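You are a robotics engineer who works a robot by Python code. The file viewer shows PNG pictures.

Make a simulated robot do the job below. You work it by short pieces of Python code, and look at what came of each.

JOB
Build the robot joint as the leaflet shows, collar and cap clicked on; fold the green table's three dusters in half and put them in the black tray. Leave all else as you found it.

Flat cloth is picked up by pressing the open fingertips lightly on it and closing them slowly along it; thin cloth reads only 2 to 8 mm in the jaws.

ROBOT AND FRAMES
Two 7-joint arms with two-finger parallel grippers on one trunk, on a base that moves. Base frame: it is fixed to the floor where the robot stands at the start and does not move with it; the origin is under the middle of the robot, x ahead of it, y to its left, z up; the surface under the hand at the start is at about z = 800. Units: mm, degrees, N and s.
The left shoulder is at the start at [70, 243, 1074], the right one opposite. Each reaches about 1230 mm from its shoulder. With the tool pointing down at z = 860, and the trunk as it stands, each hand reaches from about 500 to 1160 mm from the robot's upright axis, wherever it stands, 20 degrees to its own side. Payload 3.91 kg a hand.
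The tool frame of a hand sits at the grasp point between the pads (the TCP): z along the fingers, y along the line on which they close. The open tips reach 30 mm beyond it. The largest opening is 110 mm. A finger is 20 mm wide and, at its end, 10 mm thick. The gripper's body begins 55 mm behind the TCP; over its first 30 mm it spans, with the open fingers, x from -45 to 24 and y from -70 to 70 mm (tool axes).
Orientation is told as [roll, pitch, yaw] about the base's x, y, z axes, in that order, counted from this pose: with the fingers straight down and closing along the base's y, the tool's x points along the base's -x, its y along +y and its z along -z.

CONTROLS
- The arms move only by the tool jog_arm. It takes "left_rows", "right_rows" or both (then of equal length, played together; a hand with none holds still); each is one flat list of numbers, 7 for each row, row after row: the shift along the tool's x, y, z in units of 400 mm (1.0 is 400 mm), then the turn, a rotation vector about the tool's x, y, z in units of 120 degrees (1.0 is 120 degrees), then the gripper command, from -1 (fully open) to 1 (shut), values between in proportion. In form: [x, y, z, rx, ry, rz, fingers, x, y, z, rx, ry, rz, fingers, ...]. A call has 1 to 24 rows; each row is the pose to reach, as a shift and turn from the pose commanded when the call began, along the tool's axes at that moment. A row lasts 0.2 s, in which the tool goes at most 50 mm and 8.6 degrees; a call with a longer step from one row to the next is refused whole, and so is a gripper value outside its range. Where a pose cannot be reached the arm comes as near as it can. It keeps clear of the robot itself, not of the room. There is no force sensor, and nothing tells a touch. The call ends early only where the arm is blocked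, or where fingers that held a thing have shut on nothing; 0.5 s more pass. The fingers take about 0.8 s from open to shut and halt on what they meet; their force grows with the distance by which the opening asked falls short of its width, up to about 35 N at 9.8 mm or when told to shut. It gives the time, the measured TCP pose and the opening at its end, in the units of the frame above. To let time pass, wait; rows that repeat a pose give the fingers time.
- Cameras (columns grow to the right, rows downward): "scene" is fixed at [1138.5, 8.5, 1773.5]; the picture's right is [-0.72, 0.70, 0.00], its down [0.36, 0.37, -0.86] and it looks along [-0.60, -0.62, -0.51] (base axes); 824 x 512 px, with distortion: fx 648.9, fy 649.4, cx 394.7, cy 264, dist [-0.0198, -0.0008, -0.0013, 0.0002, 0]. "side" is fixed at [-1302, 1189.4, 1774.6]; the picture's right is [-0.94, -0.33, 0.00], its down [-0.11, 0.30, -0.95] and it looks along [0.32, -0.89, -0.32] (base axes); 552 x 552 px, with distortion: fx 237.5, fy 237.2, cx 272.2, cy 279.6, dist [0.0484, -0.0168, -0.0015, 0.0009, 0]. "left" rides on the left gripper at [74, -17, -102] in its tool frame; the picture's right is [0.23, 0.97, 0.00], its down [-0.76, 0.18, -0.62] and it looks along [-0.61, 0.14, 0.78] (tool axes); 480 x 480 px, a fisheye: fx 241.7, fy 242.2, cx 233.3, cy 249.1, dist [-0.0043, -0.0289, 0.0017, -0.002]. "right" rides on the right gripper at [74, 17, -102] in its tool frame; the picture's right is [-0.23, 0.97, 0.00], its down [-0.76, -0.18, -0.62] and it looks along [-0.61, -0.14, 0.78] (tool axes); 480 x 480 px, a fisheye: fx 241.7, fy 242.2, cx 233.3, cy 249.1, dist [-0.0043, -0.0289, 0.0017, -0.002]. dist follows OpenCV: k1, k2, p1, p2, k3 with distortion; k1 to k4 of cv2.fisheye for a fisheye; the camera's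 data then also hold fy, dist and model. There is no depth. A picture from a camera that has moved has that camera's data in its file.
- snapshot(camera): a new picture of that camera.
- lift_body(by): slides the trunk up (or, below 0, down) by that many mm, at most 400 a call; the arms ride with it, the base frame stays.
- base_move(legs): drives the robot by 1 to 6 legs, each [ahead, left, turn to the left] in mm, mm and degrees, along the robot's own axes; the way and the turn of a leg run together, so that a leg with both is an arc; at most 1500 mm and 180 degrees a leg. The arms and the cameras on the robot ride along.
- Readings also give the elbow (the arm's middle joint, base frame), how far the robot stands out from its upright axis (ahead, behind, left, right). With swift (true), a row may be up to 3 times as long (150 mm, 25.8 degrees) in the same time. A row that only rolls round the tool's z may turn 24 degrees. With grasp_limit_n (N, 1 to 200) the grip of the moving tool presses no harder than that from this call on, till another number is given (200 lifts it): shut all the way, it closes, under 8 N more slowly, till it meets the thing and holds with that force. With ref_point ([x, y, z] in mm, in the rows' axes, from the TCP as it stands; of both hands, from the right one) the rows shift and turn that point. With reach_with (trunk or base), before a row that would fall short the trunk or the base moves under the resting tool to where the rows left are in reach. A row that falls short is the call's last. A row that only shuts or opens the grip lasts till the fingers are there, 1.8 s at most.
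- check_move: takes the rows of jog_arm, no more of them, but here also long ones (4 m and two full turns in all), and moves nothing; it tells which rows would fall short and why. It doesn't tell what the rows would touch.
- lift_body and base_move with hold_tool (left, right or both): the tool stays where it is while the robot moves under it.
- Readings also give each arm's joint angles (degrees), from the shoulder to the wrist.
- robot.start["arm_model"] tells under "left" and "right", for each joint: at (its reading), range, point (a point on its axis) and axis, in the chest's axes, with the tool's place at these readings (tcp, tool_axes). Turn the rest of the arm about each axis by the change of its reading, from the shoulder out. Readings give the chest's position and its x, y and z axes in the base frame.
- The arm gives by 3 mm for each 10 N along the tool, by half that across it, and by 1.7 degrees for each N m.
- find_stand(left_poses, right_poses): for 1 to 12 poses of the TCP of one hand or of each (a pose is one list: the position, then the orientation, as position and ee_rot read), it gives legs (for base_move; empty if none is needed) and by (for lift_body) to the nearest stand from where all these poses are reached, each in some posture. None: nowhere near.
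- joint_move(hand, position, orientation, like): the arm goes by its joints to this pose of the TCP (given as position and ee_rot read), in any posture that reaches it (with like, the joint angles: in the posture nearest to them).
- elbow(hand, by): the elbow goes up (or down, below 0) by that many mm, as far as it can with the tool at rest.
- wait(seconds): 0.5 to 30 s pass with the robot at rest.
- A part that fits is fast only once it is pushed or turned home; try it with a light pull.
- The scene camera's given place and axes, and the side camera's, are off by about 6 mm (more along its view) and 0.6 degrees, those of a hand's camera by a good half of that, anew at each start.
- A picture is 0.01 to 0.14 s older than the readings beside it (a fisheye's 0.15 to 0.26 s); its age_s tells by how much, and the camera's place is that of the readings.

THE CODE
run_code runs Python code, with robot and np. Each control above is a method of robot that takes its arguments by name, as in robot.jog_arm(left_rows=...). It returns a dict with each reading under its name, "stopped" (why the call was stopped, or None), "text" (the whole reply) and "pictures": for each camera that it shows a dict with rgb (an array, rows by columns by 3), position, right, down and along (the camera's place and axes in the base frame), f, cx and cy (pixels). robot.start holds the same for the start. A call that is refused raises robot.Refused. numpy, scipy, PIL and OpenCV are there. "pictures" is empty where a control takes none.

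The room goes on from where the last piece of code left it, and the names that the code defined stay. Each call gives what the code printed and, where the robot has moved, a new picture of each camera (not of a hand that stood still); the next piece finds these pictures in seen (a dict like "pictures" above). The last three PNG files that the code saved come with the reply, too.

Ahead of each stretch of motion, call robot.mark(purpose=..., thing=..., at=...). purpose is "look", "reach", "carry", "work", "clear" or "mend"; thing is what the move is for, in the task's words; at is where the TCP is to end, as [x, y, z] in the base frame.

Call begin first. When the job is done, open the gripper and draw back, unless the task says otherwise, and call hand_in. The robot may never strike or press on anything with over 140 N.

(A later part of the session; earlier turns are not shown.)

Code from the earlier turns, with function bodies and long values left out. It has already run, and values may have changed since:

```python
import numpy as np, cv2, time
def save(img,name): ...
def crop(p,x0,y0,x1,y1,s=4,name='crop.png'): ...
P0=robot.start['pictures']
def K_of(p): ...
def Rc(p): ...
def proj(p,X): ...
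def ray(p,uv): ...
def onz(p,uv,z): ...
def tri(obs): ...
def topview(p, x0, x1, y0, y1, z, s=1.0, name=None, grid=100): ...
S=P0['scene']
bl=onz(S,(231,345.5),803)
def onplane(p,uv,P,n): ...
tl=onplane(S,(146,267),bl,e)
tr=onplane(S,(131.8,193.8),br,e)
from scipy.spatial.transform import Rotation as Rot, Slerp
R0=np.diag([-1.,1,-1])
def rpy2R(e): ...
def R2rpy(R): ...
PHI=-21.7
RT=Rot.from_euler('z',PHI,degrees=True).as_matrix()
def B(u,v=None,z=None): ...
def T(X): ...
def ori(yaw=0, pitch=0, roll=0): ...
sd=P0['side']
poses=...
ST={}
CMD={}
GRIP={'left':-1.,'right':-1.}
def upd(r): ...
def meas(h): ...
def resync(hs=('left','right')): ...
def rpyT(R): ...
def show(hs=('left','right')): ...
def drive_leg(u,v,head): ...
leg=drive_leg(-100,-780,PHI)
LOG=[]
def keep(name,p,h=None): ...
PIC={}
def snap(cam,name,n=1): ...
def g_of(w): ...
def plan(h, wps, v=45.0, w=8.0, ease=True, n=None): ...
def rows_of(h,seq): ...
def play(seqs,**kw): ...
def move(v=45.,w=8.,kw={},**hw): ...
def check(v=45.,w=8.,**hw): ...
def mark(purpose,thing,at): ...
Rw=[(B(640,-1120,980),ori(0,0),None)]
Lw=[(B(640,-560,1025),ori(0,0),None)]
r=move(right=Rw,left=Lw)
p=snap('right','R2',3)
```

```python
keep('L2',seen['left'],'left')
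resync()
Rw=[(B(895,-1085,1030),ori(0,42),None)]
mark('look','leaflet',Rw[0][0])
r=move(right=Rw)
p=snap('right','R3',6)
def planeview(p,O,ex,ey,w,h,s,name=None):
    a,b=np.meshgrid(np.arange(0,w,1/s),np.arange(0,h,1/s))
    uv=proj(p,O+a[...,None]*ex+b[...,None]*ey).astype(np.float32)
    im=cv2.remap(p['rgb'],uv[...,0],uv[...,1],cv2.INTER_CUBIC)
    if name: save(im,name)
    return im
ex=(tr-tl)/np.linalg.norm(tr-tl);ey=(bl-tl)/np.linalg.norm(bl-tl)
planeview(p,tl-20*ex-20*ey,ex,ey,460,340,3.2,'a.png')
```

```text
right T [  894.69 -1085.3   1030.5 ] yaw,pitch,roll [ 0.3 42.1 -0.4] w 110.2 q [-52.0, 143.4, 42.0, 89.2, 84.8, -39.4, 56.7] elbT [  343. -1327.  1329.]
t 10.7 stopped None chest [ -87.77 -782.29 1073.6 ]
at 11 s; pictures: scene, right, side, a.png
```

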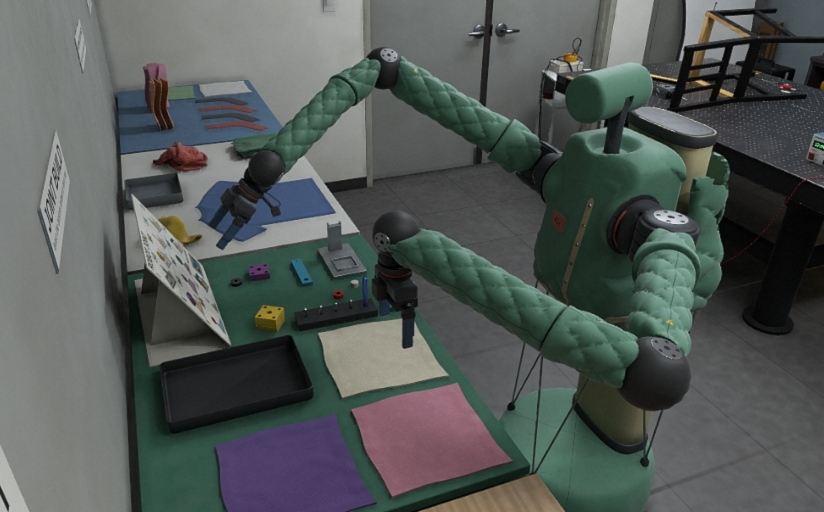

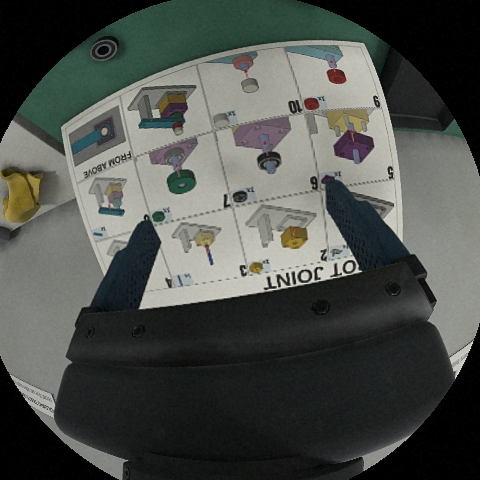

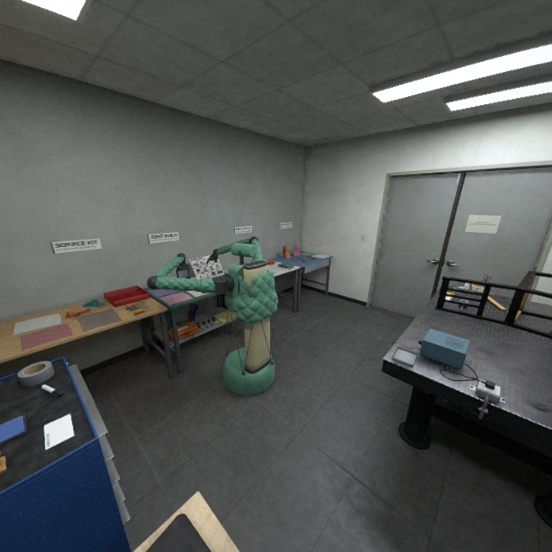

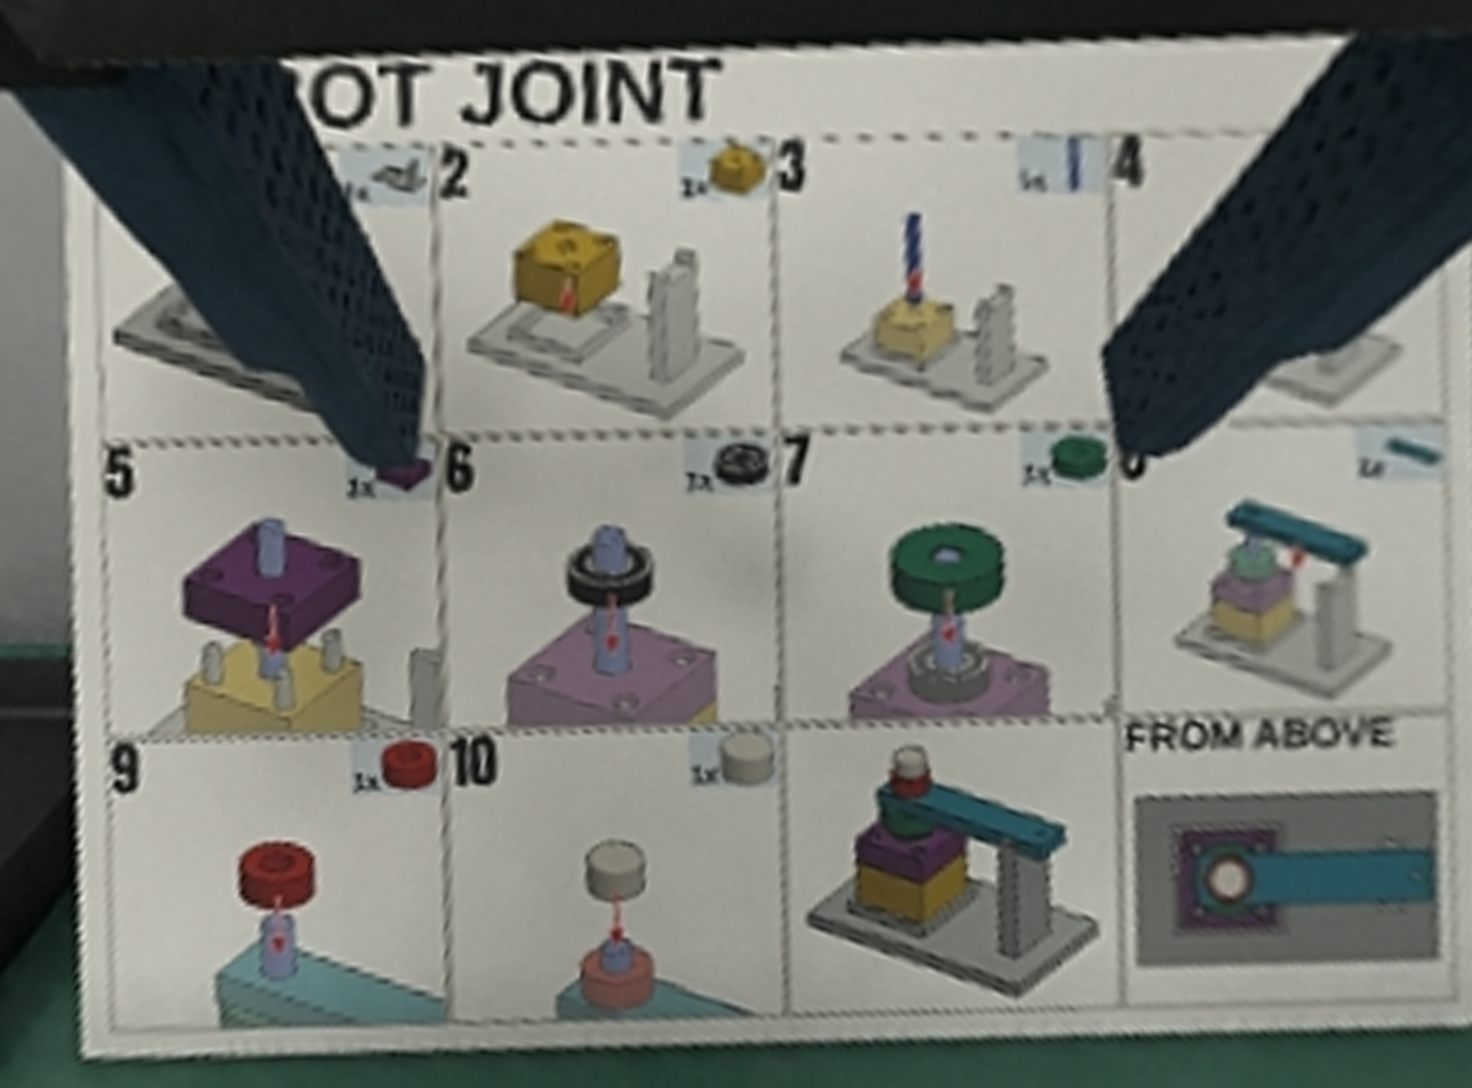

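```python
def tview(p,u0,u1,v0,v1,z,s=2.,name=None,grid=50,gain=1.):
    us=u1-(np.arange(int((u1-u0)*s)))/s;vs=v1-(np.arange(int((v1-v0)*s)))/s
    V,U=np.meshgrid(vs,us)
    uv=proj(p,B(np.stack([U,V,np.full_like(U,z)],-1))).astype(np.float32)
    im=cv2.remap(p['rgb'],uv[...,0],uv[...,1],cv2.INTER_CUBIC)
    if gain!=1: im=np.clip(255*(im/255.)**(1/gain),0,255).astype(np.uint8)
    if grid:
        ov=im.copy()
        for x in np.arange(np.ceil(u0/grid)*grid,u1,grid):
            r=int(round((u1-x)*s));cv2.line(ov,(0,r),(im.shape[1],r),(255,255,0),1)
        for y in np.arange(np.ceil(v0/grid)*grid,v1,grid):
            c=int(round((v1-y)*s));cv2.line(ov,(c,0),(c,im.shape[0]),(255,255,0),1)
        im=cv2.addWeighted(im,0.75,ov,0.25,0)
        for x in np.arange(np.ceil(u0/grid)*grid,u1,grid):
            r=int(round((u1-x)*s));cv2.putText(im,'%d'%x,(2,r-2),0,0.4,(255,255,0),1)
        for y in np.arange(np.ceil(v0/grid)*grid,v1,grid):
            c=int(round((v1-y)*s));cv2.putText(im,'%d'%y,(c+2,12),0,0.4,(255,255,0),1)
    if name: save(im,name)
    return im
a=planeview(PIC['L1'],tl-20*ex-20*ey,ex,ey,460,340,2);b=planeview(PIC['L2'],tl-20*ex-20*ey,ex,ey,460,340,2)
save(np.vstack([a,b]),'a.png')
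tview(PIC['R2'],450,950,-1320,-820,800,2.4,'b.png',gain=1.3)
tview(PIC['L1'],450,950,-1220,-720,830,2.4,'c.png',gain=1.3)
```

```text
at 11 s; pictures: a.png, b.png, c.png
```

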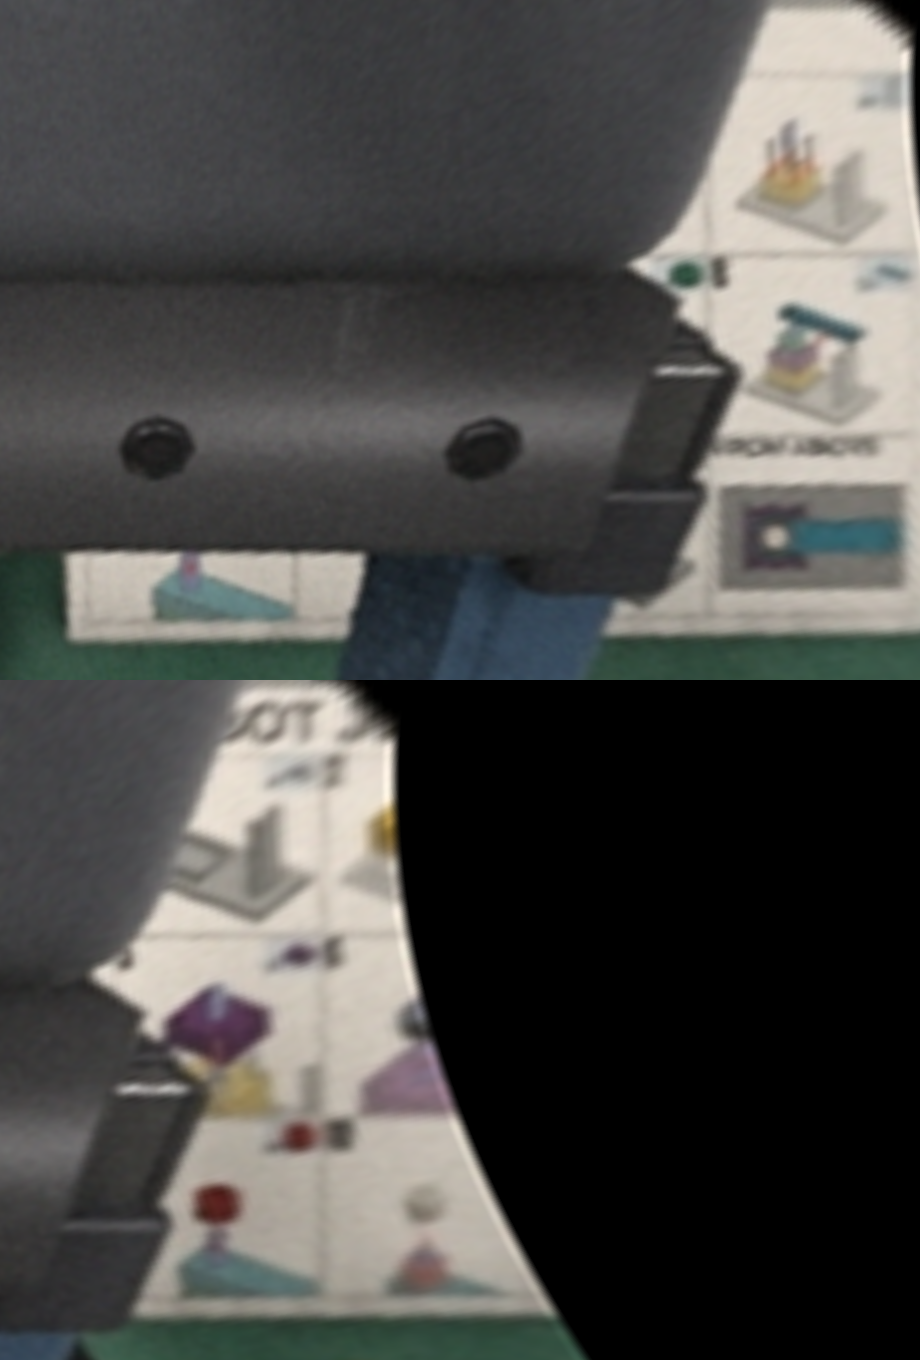

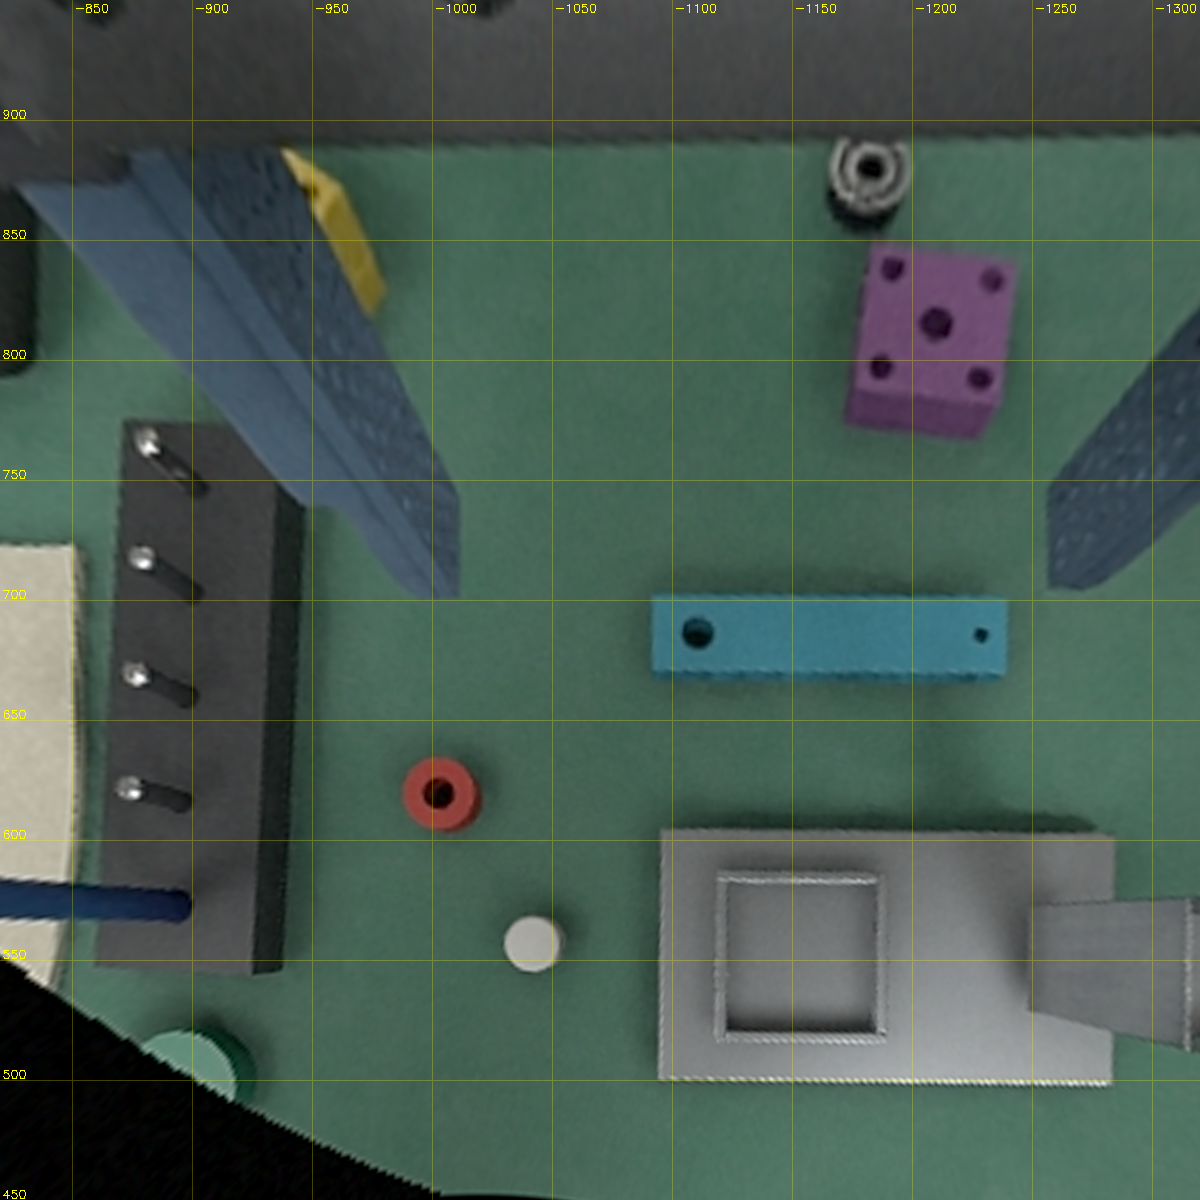

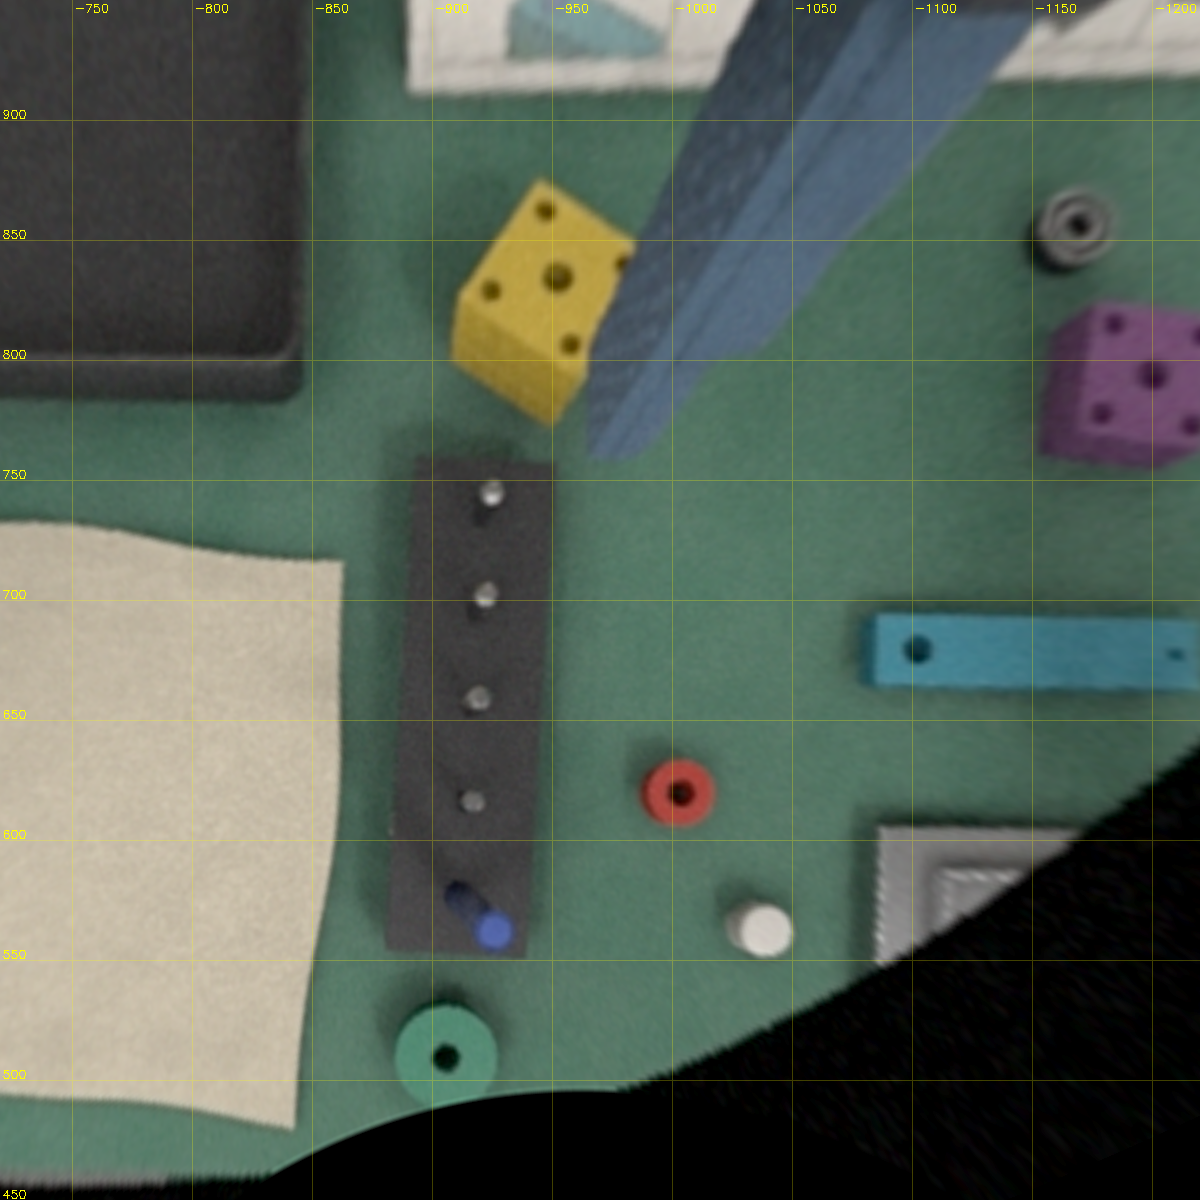

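```python
Rw=[(B(828,-947,925),ori(-35,0),g_of(85))]
check(right=Rw)
mark('reach','yellow block',B(832,-947,838))
r=move(right=Rw)
p=snap('right','R4',6);crop(p,0,0,480,320,3,'a.png')
```

```text
right hand would fall short: row 5, 6, 7, 8 (row 5: joint 1, 2 at its end (1 is at the shoulder); short by 7.0 mm and 2.0 degrees; another posture of the arm reaches the last pose; with reach_with the robot looks for a place from which the rows are in reach)
right T [  853.02 -1002.22   967.1 ] yaw,pitch,roll [-22.4  16.7   3.3] w 94.0 q [-65.4, 145.9, 60.4, 84.7, 96.8, -67.8, 69.4] elbT [  404. -1301.  1252.]
t 12.2 stopped None chest [ -86.79 -781.79 1073.3 ]
at 12 s; pictures: scene, right, side, a.png
```

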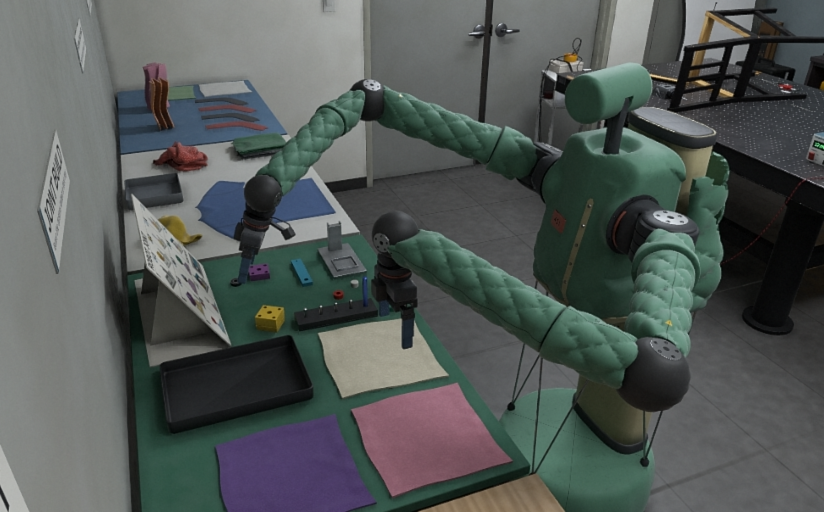

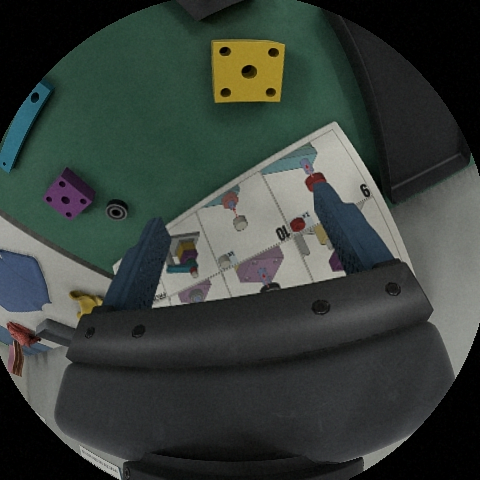

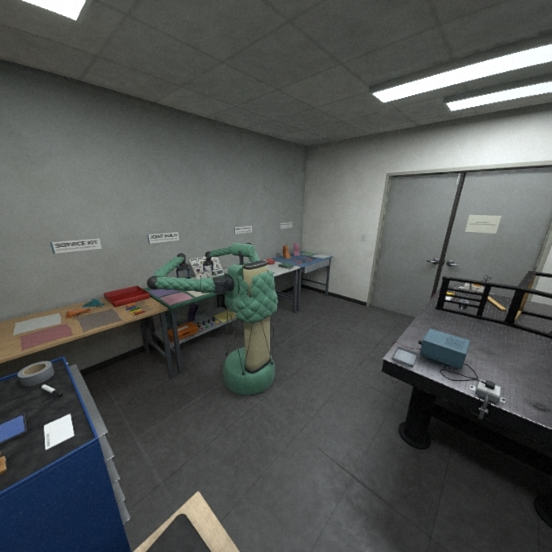

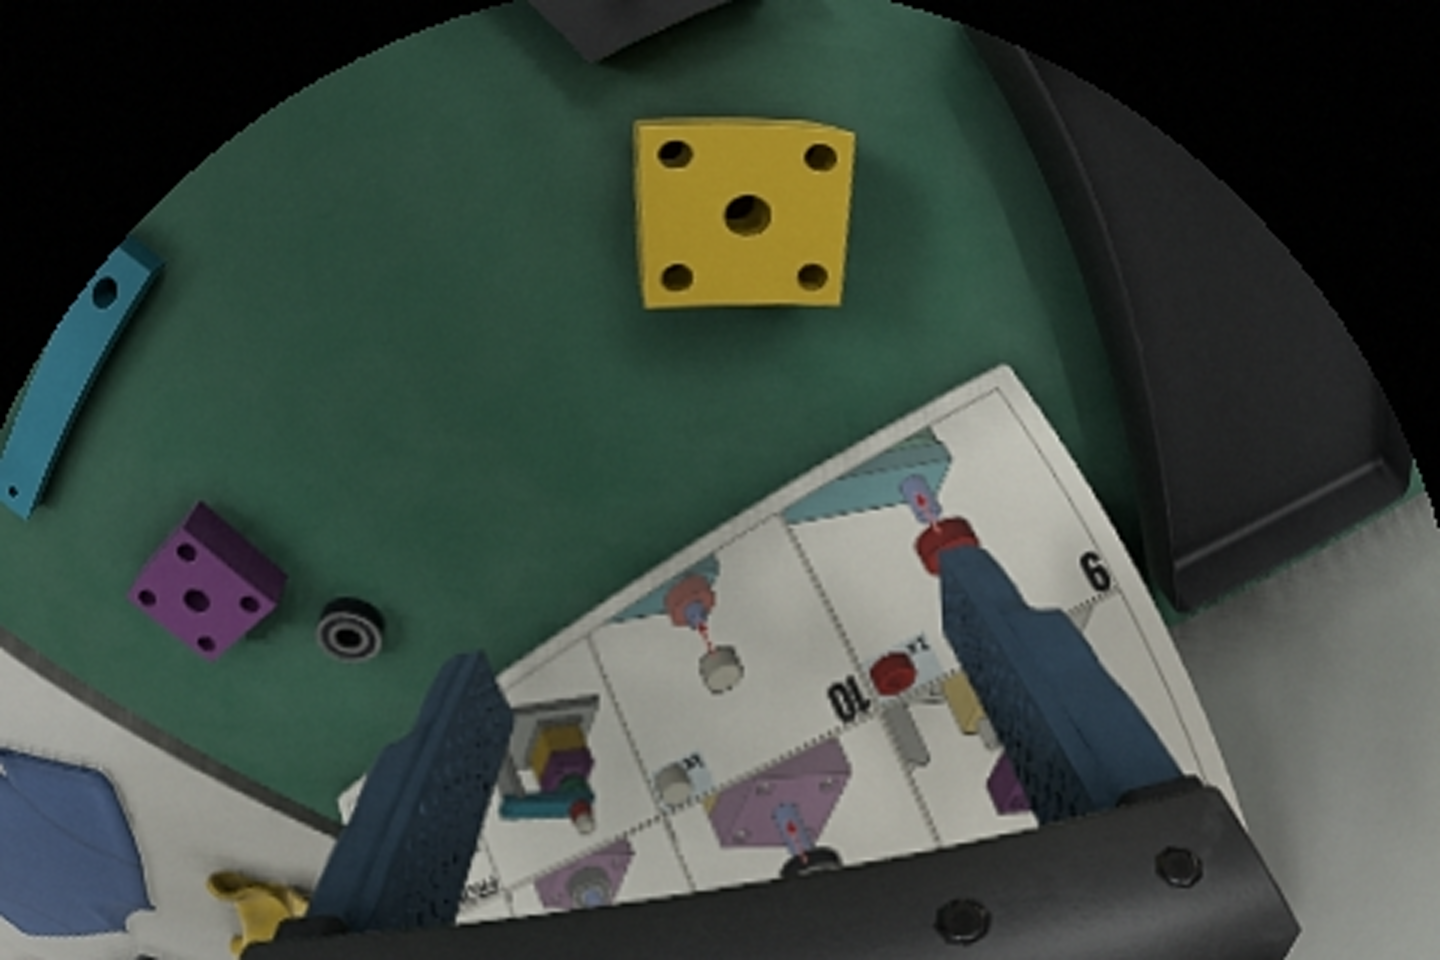

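```python
print(r['text']);resync(['right']);GRIP['right']=g_of(94)
from scipy.optimize import least_squares
AM=robot.start['arm_model']
def fk(h,q,allp=False):
    m=AM[h];R=np.eye(3);t=np.zeros(3);pts=[]
    for i in range(7):
        a=np.array(m['axis'][i]);a/=np.linalg.norm(a);pt=np.array(m['point'][i])
        pts.append(R@pt+t)
        Ri=Rot.from_rotvec(a*np.radians(q[i]-m['at'][i])).as_matrix()
        t=R@(pt-Ri@pt)+t;R=R@Ri
    C=np.array(ST['chest axes']).T;c=np.array(ST['chest position'])
    p=C@(R@np.array(m['tcp'])+t)+c;Rt=C@R@np.array(m['tool_axes']).T
    if allp: return p,Rt,np.array([C@x+c for x in pts])
    return p,Rt
p_,R_=fk('right',ST['right_joint angles']);print(p_,ST['right_position'],R2rpy(R_),ST['right_ee_rot'])
def ik(h,p,R,q0,wq=0.02):
    rg=np.array(AM[h]['range']);q0=np.clip(q0,rg[:,0]+1,rg[:,1]-1)
    def f(q):
        a,b=fk(h,q);return np.r_[a-p,np.degrees(Rot.from_matrix(b.T@R).as_rotvec())*3,wq*(q-q0)]
    s=least_squares(f,q0,bounds=(rg[:,0],rg[:,1]));return s.x,np.linalg.norm(s.fun[:6])
for q0 in ([110,40,-100,90,90,-90,90],[120,35,-120,80,100,-70,60],[100,30,-100,80,-80,90,-100]):
  print('seed',q0)
  for u,v,z,y in [(828,-947,925,-35),(832,-947,838,-35),(552,-1150,850,0),(552,-1150,960,0),(552,-1150,900,90),(552,-1150,900,-90),(552,-1150,900,45),(552,-1150,900,-45),(575,-905,900,0),(510,-900,820,0),(860,-1175,820,0)]:
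    q,e=ik('right',B(u,v,z),ori(y),np.array(q0,float));print((u,v,z,y),q.round(0),round(e,2),T(fk('right',q,True)[2][3]).round(0))
```

```text
t: 12.2
left_position: [386.6, -756.0, 1026.4]
left_ee_rot: [0.1, 0.1, -21.5]
left_gripper_width: 110.2
left_joint angles: [94.6, 48.8, -79.1, 108.0, -83.2, 102.5, -119.6]
left_elbow: [270.0, -276.0, 1111.0]
right_position: [422.0, -1246.6, 967.1]
right_ee_rot: [3.3, -16.7, -44.1]
right_gripper_width: 94.0
right_joint angles: [-65.4, 145.9, 60.4, 84.7, 96.8, -67.8, 69.4]
right_elbow: [-106.0, -1358.0, 1252.0]
right hand out of reach, approached as far as the arm can: row 5 (row 5: joint 1, 2 at its end (1 is at the shoulder); short by 7.0 mm and 2.0 degrees)
right joints allow a turn about the tool's z of: [100.0, -240.0]
trunk travel left (down, up): [-519.0, 421.0]
robot x, y, heading: [-380.8, -691.4, -21.7]
stands out: [990.0, 270.0, 710.0, 620.0]
chest position: [-369.7, -694.3, 1073.3]
chest axes: [[0.9295, -0.3687, -0.0109], [0.3687, 0.9296, -0.0005], [0.0103, -0.0036, 0.9999]]
[  416.59 -1239.63   975.11] [422.0, -1246.6, 967.1] [  3.18 -17.12 -44.02] [3.3, -16.7, -44.1]
seed [110, 40, -100, 90, 90, -90, 90]
(828, -947, 925, -35) [ 98.  32. -99.  78.  98. -87.  80.] 0.0 [  450. -1274.  1137.]
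(832, -947, 838, -35) [  93.   31. -101.   77.   95.  -82.   80.] 0.0 [  456. -1270.  1096.]
(552, -1150, 850, 0) [ 101.   68. -107.  119.   90.  -82.   51.] 0.01 [  209. -1508.  1111.]
(552, -1150, 960, 0) [ 107.   68. -101.  119.   98.  -91.   50.] 0.01 [  202. -1508.  1138.]
(552, -1150, 900, 90) [ 103.   68. -103.  119.   94.  -86.  -40.] 0.02 [  205. -1509.  1120.]
(552, -1150, 900, -90) [ 105.   68. -106.  119.   94.  -85.  140.] 0.01 [  205. -1509.  1127.]
(552, -1150, 900, 45) [ 103.   68. -104.  119.   94.  -86.    5.] 0.01 [  205. -1509.  1122.]
(552, -1150, 900, -45) [ 104.   68. -105.  119.   94.  -86.   95.] 0.0 [  205. -1509.  1125.]
(575, -905, 900, 0) [ 101.   44. -101.  117.   95.  -83.   72.] 0.0 [  387. -1366.  1145.]
(510, -900, 820, 0) [  97.   45. -105.  124.   88.  -78.   80.] 0.0 [  385. -1374.  1113.]
(860, -1175, 820, 0) [  92.   42. -101.   69.   95.  -81.   26.] 0.01 [  399. -1358.  1082.]
seed [120, 35, -120, 80, 100, -70, 60]
(828, -947, 925, -35) [ 111.   28. -120.   78.  113.  -75.   77.] 0.0 [  443. -1246.  1231.]
(832, -947, 838, -35) [ 105.   27. -122.   77.  110.  -70.   77.] 0.0 [  458. -1240.  1187.]
(552, -1150, 850, 0) [ 120.   64. -130.  119.   95.  -72.   50.] 0.0 [  217. -1492.  1188.]
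(552, -1150, 960, 0) [ 127.   65. -125.  119.  103.  -82.   48.] 0.0 [  196. -1496.  1213.]
(552, -1150, 900, 90) [ 121.   65. -125.  119.   98.  -78.  -41.] 0.02 [  205. -1498.  1187.]
(552, -1150, 900, -90) [ 127.   63. -133.  119.  100.  -74.  139.] 0.02 [  207. -1489.  1219.]
(552, -1150, 900, 45) [ 122.   65. -126.  119.   98.  -78.    4.] 0.01 [  206. -1497.  1192.]
(552, -1150, 900, -45) [ 125.   64. -130.  119.   99.  -76.   94.] 0.01 [  206. -1492.  1207.]
(575, -905, 900, 0) [ 118.   38. -122.  117.  104.  -69.   69.] 0.0 [  377. -1331.  1264.]
(510, -900, 820, 0) [ 113.   39. -125.  124.   95.  -63.   79.] 0.01 [  390. -1333.  1231.]
(860, -1175, 820, 0) [ 102.   40. -120.   69.  108.  -73.   24.] 0.01 [  408. -1339.  1148.]
seed [100, 30, -100, 80, -80, 90, -100]
(828, -947, 925, -35) [  99.   32. -100.   78.  -82.   86. -100.] 0.0 [  450. -1274.  1142.]
(832, -947, 838, -35) [  94.   31. -102.   77.  -84.   81. -100.] 0.0 [  456. -1269.  1101.]
(552, -1150, 850, 0) [  98.   68. -104.  119.  -90.   83. -129.] 0.01 [  208. -1509.  1101.]
(552, -1150, 960, 0) [ 104.   68.  -98.  119.  -83.   92. -130.] 0.01 [  204. -1509.  1129.]
(552, -1150, 900, 90) [ 136.   54. -147.  130. -106.   65. -172.] 109.28 [  230. -1447.  1292.]
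(552, -1150, 900, -90) [ 102.   69. -102.  119.  -87.   87.  -40.] 0.01 [  205. -1510.  1117.]
(552, -1150, 900, 45) [  89.   69.  -87.  120.  -90.   92. -172.] 6.87 [  207. -1510.  1074.]
(552, -1150, 900, -45) [ 101.   69. -102.  119.  -87.   87.  -85.] 0.01 [  205. -1510.  1115.]
(575, -905, 900, 0) [ 100.   44.  -99.  117.  -85.   84. -108.] 0.0 [  387. -1367.  1138.]
(510, -900, 820, 0) [  95.   45. -103.  124.  -93.   80. -101.] 0.01 [  384. -1376.  1102.]
(860, -1175, 820, 0) [  92.   42. -102.   69.  -85.   81. -154.] 0.01 [  400. -1357.  1085.]
at 12 s; pictures: none, as the robot has not moved
```

```python
qa=np.array(ST['right_joint angles'])
for tgt in [(828,-947,925,-35),(790,-980,1000,-35),(620,-1250,1000,0)]:
    qb,e=ik('right',B(*tgt[:3]),ori(tgt[3]),np.array([105,32,-108,78,100,-83,80.]));print(tgt,qb.round(0))
    for s in np.linspace(0,1,11):
        p_,R_,pts=fk('right',qa+(qb-qa)*s,True);print('  ',round(s,1),T(p_).round(0),rpyT(R_).round(0),T(pts[3]).round(0))
```

```text
(828, -947, 925, -35) [ 103.   31. -107.   78.  103.  -83.   79.]
   0.0 [ 845. -998.  975.] [-22.  17.   3.] [  408. -1295.  1252.]
   0.1 [  818. -1257.  1077.] [-41.  24.   2.] [  292. -1387.  1318.]
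   0.2 [  720. -1477.  1119.] [-60.  24.   6.] [  167. -1463.  1321.]
   0.3 [  608. -1624.  1074.] [-75.  17.  10.] [   64. -1520.  1265.]
   0.4 [  539. -1679.   963.] [-83.   5.  12.] [   10. -1553.  1168.]
   0.5 [  543. -1640.   836.] [-83.  -7.  12.] [   18. -1560.  1061.]
   0.6 [  608. -1524.   746.] [-78. -17.  13.] [   83. -1542.   976.]
   0.7 [  695. -1363.   722.] [-67. -23.  13.] [  188. -1500.   939.]
   0.8 [  768. -1192.   758.] [-54. -21.  12.] [  303. -1437.   963.]
   0.9 [  810. -1046.   832.] [-43. -13.   8.] [  398. -1358.  1046.]
   1.0 [ 828. -947.  925.] [-35.   0.  -0.] [  448. -1268.  1172.]
(790, -980, 1000, -35) [ 108.   36. -106.   84.  105.  -87.   80.]
   0.0 [ 845. -998.  975.] [-22.  17.   3.] [  408. -1295.  1252.]
   0.1 [  816. -1246.  1083.] [-40.  24.   2.] [  292. -1383.  1323.]
   0.2 [  719. -1458.  1134.] [-58.  24.   5.] [  166. -1458.  1331.]
   0.3 [  609. -1600.  1102.] [-73.  17.  10.] [   62. -1514.  1280.]
   0.4 [  541. -1656.  1005.] [-81.   6.  13.] [    5. -1549.  1188.]
   0.5 [  543. -1624.   892.] [-81.  -6.  14.] [   10. -1561.  1086.]
   0.6 [  602. -1519.   814.] [-75. -16.  14.] [   71. -1549.  1004.]
   0.7 [  683. -1370.   798.] [-65. -21.  15.] [  171. -1515.   970.]
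   0.8 [  749. -1210.   837.] [-52. -20.  14.] [  281. -1461.   997.]
   0.9 [  782. -1073.   911.] [-42. -12.   9.] [  371. -1391.  1082.]
   1.0 [ 790. -980. 1000.] [-35.   0.  -0.] [  414. -1310.  1208.]
(620, -1250, 1000, 0) [ 113.   69. -106.  105.   99.  -93.   36.]
   0.0 [ 845. -998.  975.] [-22.  17.   3.] [  408. -1295.  1252.]
   0.1 [  814. -1198.  1088.] [-29.  25.  -4.] [  305. -1360.  1339.]
   0.2 [  729. -1379.  1164.] [-39.  28.  -6.] [  186. -1419.  1375.]
   0.3 [  620. -1518.  1179.] [-48.  26.  -4.] [   74. -1470.  1360.]
   0.4 [  527. -1599.  1134.] [-54.  20.  -1.] [  -10. -1511.  1304.]
   0.5 [  479. -1619.  1055.] [-54.  12.   3.] [  -51. -1540.  1225.]
   0.6 [  482. -1584.   977.] [-49.   5.   7.] [  -46. -1557.  1146.]
   0.7 [  520. -1507.   929.] [-38.   0.  10.] [   -1. -1561.  1088.]
   0.8 [  568. -1412.   922.] [-25.  -1.  11.] [   68. -1554.  1068.]
   0.9 [  604. -1319.   950.] [-12.  -1.   8.] [  140. -1536.  1092.]
   1.0 [  620. -1250.  1000.] [-0. -0. -0.] [  193. -1510.  1157.]
at 12 s; pictures: none, as the robot has not moved
```

```python
def dev(qa,qb,h='right'):
    Ps=np.array([fk(h,qa+(qb-qa)*s)[0] for s in np.linspace(0,1,25)])
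    a,b=Ps[0],Ps[-1];d=b-a;t=np.clip((Ps-a)@d/max(d@d,1e-6),0,1)
    return round(float(np.linalg.norm(Ps-a-t[:,None]*d,axis=1).max())),round(float(min(a[2],b[2])-Ps[:,2].min()))
for st in [(560,-1250),(480,-1290),(430,-1320),(480,-1400)]:
  for seed in ([-40,125,30,115,115,-70,40],[0,115,0,120,115,-80,30]):
    q1,e=ik('right',B(*st,1020),ori(0),np.array(seed,float))
    print(st,q1.round(0),round(e,1))
    for en in [(560,-1250),(640,-1120),(720,-1020)]:
        out=[]
        for sd_ in ([105,50,-108,100,100,-83,60.],[130,50,-130,100,110,-73,60.],[145,50,-140,100,115,-73,60.]):
            q2,e=ik('right',B(*en,1020),ori(0),np.array(sd_));out.append((q2[:3].round(0),dev(q1,q2)))
        print('    ',en,out)
```

```text
(560, -1250) [-28. 117.  28. 112. 112. -79.  33.] 0.0
     (560, -1250) [(array([ 115.,   74., -104.]), (188, 67)), (array([ 138.,   70., -132.]), (189, 94)), (array([ 148.,   65., -146.]), (185, 112))]
     (640, -1120) [(array([ 113.,   58., -104.]), (171, 106)), (array([ 131.,   53., -129.]), (169, 130)), (array([ 137.,   49., -138.]), (166, 142))]
     (720, -1020) [(array([ 110.,   45., -104.]), (181, 144)), (array([ 124.,   40., -125.]), (177, 163)), (array([ 129.,   37., -133.]), (176, 172))]
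(560, -1250) [-21. 127.  15. 112. 119. -69.  29.] 0.0
     (560, -1250) [(array([ 115.,   74., -104.]), (219, 76)), (array([ 138.,   70., -132.]), (225, 106)), (array([ 148.,   65., -146.]), (222, 125))]
     (640, -1120) [(array([ 113.,   58., -104.]), (196, 113)), (array([ 131.,   53., -129.]), (197, 139)), (array([ 137.,   49., -138.]), (195, 151))]
     (720, -1020) [(array([ 110.,   45., -104.]), (201, 148)), (array([ 124.,   40., -125.]), (199, 169)), (array([ 129.,   37., -133.]), (198, 179))]
(480, -1290) [-21. 101.  30. 120. 104. -92.  35.] 0.0
     (560, -1250) [(array([ 115.,   74., -104.]), (68, 56)), (array([ 138.,   70., -132.]), (77, 76)), (array([ 148.,   65., -146.]), (96, 91))]
     (640, -1120) [(array([ 113.,   58., -104.]), (94, 92)), (array([ 131.,   53., -129.]), (111, 110)), (array([ 137.,   49., -138.]), (122, 120))]
     (720, -1020) [(array([ 110.,   45., -104.]), (131, 125)), (array([ 124.,   40., -125.]), (140, 140)), (array([ 129.,   37., -133.]), (147, 147))]
(480, -1290) [ -6. 117.   5. 120. 113. -76.  29.] 0.0
     (560, -1250) [(array([ 115.,   74., -104.]), (110, 71)), (array([ 138.,   70., -132.]), (114, 97)), (array([ 148.,   65., -146.]), (114, 113))]
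     (640, -1120) [(array([ 113.,   58., -104.]), (108, 103)), (array([ 131.,   53., -129.]), (126, 125)), (array([ 137.,   49., -138.]), (135, 135))]
     (720, -1020) [(array([ 110.,   45., -104.]), (143, 132)), (array([ 124.,   40., -125.]), (153, 151)), (array([ 129.,   37., -133.]), (159, 159))]
(430, -1320) [  7. 121. -11. 123. 116. -71.  24.] 0.0
     (560, -1250) [(array([ 115.,   74., -104.]), (87, 78)), (array([ 138.,   70., -132.]), (106, 105)), (array([ 148.,   65., -146.]), (121, 121))]
     (640, -1120) [(array([ 113.,   58., -104.]), (111, 106)), (array([ 131.,   53., -129.]), (129, 129)), (array([ 137.,   49., -138.]), (139, 139))]
     (720, -1020) [(array([ 110.,   45., -104.]), (144, 131)), (array([ 124.,   40., -125.]), (154, 150)), (array([ 129.,   37., -133.]), (160, 158))]
(430, -1320) [  9. 115.  -9. 123. 112. -78.  27.] 0.0
     (560, -1250) [(array([ 115.,   74., -104.]), (75, 69)), (array([ 138.,   70., -132.]), (94, 93)), (array([ 148.,   65., -146.]), (109, 108))]
     (640, -1120) [(array([ 113.,   58., -104.]), (101, 96)), (array([ 131.,   53., -129.]), (117, 117)), (array([ 137.,   49., -138.]), (127, 127))]
     (720, -1020) [(array([ 110.,   45., -104.]), (131, 121)), (array([ 124.,   40., -125.]), (140, 138)), (array([ 129.,   37., -133.]), (146, 146))]
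(480, -1400) [  3. 117.  -8. 112. 114. -76.  16.] 0.0
     (560, -1250) [(array([ 115.,   74., -104.]), (87, 86)), (array([ 138.,   70., -132.]), (115, 114)), (array([ 148.,   65., -146.]), (132, 130))]
     (640, -1120) [(array([ 113.,   58., -104.]), (120, 120)), (array([ 131.,   53., -129.]), (144, 144)), (array([ 137.,   49., -138.]), (155, 155))]
     (720, -1020) [(array([ 110.,   45., -104.]), (153, 150)), (array([ 124.,   40., -125.]), (171, 170)), (array([ 129.,   37., -133.]), (179, 179))]
(480, -1400) [  4. 112.  -6. 112. 110. -80.  18.] 0.0
     (560, -1250) [(array([ 115.,   74., -104.]), (80, 79)), (array([ 138.,   70., -132.]), (106, 105)), (array([ 148.,   65., -146.]), (122, 121))]
     (640, -1120) [(array([ 113.,   58., -104.]), (112, 112)), (array([ 131.,   53., -129.]), (135, 135)), (array([ 137.,   49., -138.]), (146, 146))]
     (720, -1020) [(array([ 110.,   45., -104.]), (145, 142)), (array([ 124.,   40., -125.]), (162, 161)), (array([ 129.,   37., -133.]), (170, 170))]
at 12 s; pictures: none, as the robot has not moved
```

```python
def play(seqs,**kw):
    N=max(len(s) for s in seqs.values())
    seqs={h:s+[s[-1]]*(N-len(s)) for h,s in seqs.items()}
    for i in range(0,N,24):
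        part={h:s[i:i+24] for h,s in seqs.items()}
        r=upd(robot.jog_arm(**{h+'_rows':rows_of(h,s) for h,s in part.items()},**kw))
        for h,s in part.items(): CMD[h]=(s[-1][0],s[-1][1]);GRIP[h]=s[-1][2]
        extra=[l for l in r['text'].split('\n') if not l.startswith(('t:','left_','right_','trunk travel','robot x','stands out','chest'))]
        if extra: print('NOTE',extra)
        if r['stopped'] or 'out of reach' in r['text']:
            print('STOPPED',r['stopped']);resync(list(seqs));return r
    return r
def check(v=45.,w=8.,**hw):
    seqs={h:plan(h,wps,v,w) for h,wps in hw.items()}
    N=min(24,max(len(s) for s in seqs.values()))
    seqs={h:plan(h,wps,v,w,n=N) for h,wps in hw.items()}
    t=robot.check_move(**{h+'_rows':rows_of(h,s) for h,s in seqs.items()})['text']
    if t!='every row is in reach': print(t)
    return t=='every row is in reach'
Rw=[(B(490,-1290,1030),ori(0,0),g_of(85))]
mark('mend','right arm posture at its joint limits',B(610,-1170,1010))
if check(right=Rw):
    r=move(right=Rw)
    q2,e=ik('right',B(610,-1170,1010),ori(0),np.array([105,62,-97,110,98,-92,48.]));print(q2)
    try:
        r=upd(robot.joint_move(hand='right',position=[float(a) for a in B(610,-1170,1010)],orientation=[float(a) for a in R2rpy(ori(0))],like=[float(a) for a in q2]))
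        print(r['text']);resync(['right']);show()
    except robot.Refused as e: print('refused',e)
```

```text
NOTE ["right joints allow a turn about the tool's z of: [130.0, -200.0]"]
right T [  490.55 -1291.66  1028.7 ] yaw,pitch,roll [0.1 0.1 0. ] w 85.0 q [-34.1, 99.8, 46.7, 119.0, 102.7, -96.2, 36.1] elbT [   60. -1553.  1159.]
t 15.1 stopped None chest [ -90.22 -784.24 1074.4 ]
[106.38  64.29 -96.67 108.83  99.41 -95.29  44.67]
t: 25.1
left_position: [386.1, -757.2, 1026.8]
left_ee_rot: [0.2, 0.1, -21.5]
left_gripper_width: 110.2
left_joint angles: [94.5, 48.7, -79.1, 107.7, -83.2, 102.5, -119.8]
left_elbow: [270.0, -277.0, 1111.0]
right_position: [133.8, -1313.1, 1010.2]
right_ee_rot: [0.1, 0.1, -21.6]
right_gripper_width: 85.0
right_joint angles: [104.0, 64.8, -92.4, 110.1, 98.9, -97.3, 45.6]
right_elbow: [-342.0, -1476.0, 1136.0]
trunk travel left (down, up): [-519.0, 421.0]
robot x, y, heading: [-380.8, -691.4, -21.7]
stands out: [800.0, 270.0, 710.0, 800.0]
chest position: [-372.2, -695.1, 1072.9]
chest axes: [[0.9296, -0.3684, -0.009], [0.3685, 0.9296, 0.0011], [0.008, -0.0043, 1.0]]
left T [ 638.71 -560.78 1026.8 ] yaw,pitch,roll [ 0.2 -0.1  0.2] w 110.2 q [94.5, 48.7, -79.1, 107.7, -83.2, 102.5, -119.8] elbT [ 353. -158. 1111.]
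right T [  609.83 -1170.57  1010.2 ] yaw,pitch,roll [ 0.1 -0.1  0.1] w 85.0 q [104.0, 64.8, -92.4, 110.1, 98.9, -97.3, 45.6] elbT [  228. -1498.  1136.]
t 25.1 stopped None chest [ -88.81 -783.46 1072.9 ]
at 25 s; pictures: scene, right, side
```

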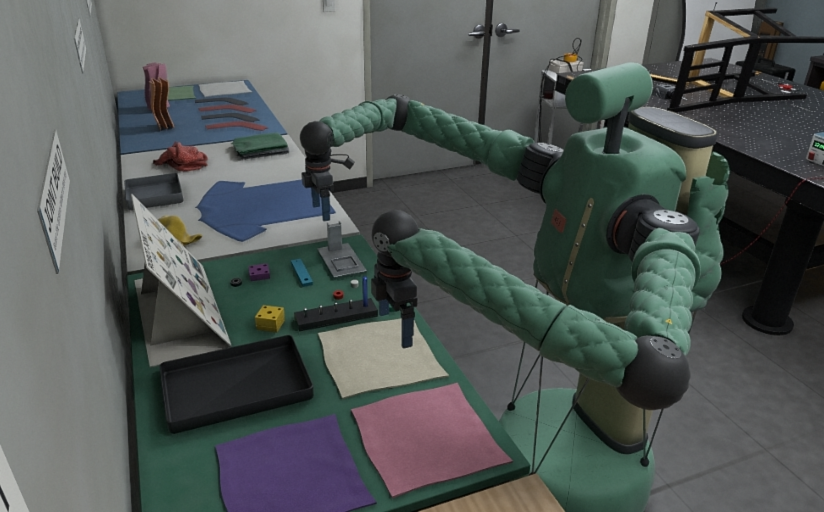

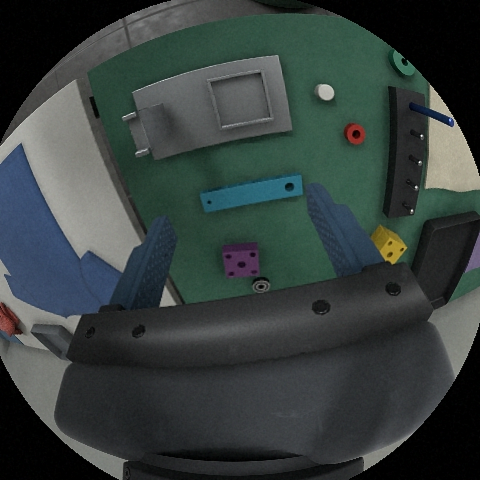

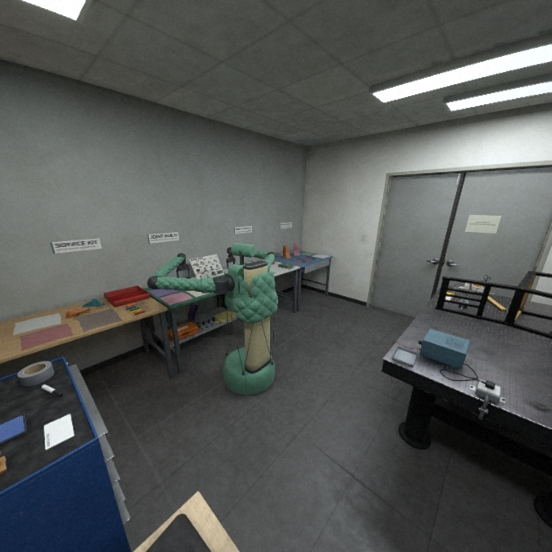

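```python
p=snap('right','R5',6);crop(p,100,30,460,320,4,'a.png')
Rw=[(B(828,-947,915),ori(-35,0),g_of(85))]
mark('reach','yellow block',B(832,-947,838))
if check(right=Rw):
    r=move(right=Rw)
    p=snap('right','R6',6);crop(p,0,0,480,320,3,'b.png')
```

```text
NOTE ["right joints allow a turn about the tool's z of: [90.0, -250.0]"]
right T [ 828.55 -944.8   914.9 ] yaw,pitch,roll [-34.9   0.2  -0.3] w 85.0 q [96.5, 32.3, -95.8, 79.2, 95.1, -88.5, 81.5] elbT [  447. -1282.  1123.]
t 27.4 stopped None chest [ -86.56 -781.27 1072.8 ]
at 27 s; pictures: scene, right, side, a.png, b.png
```

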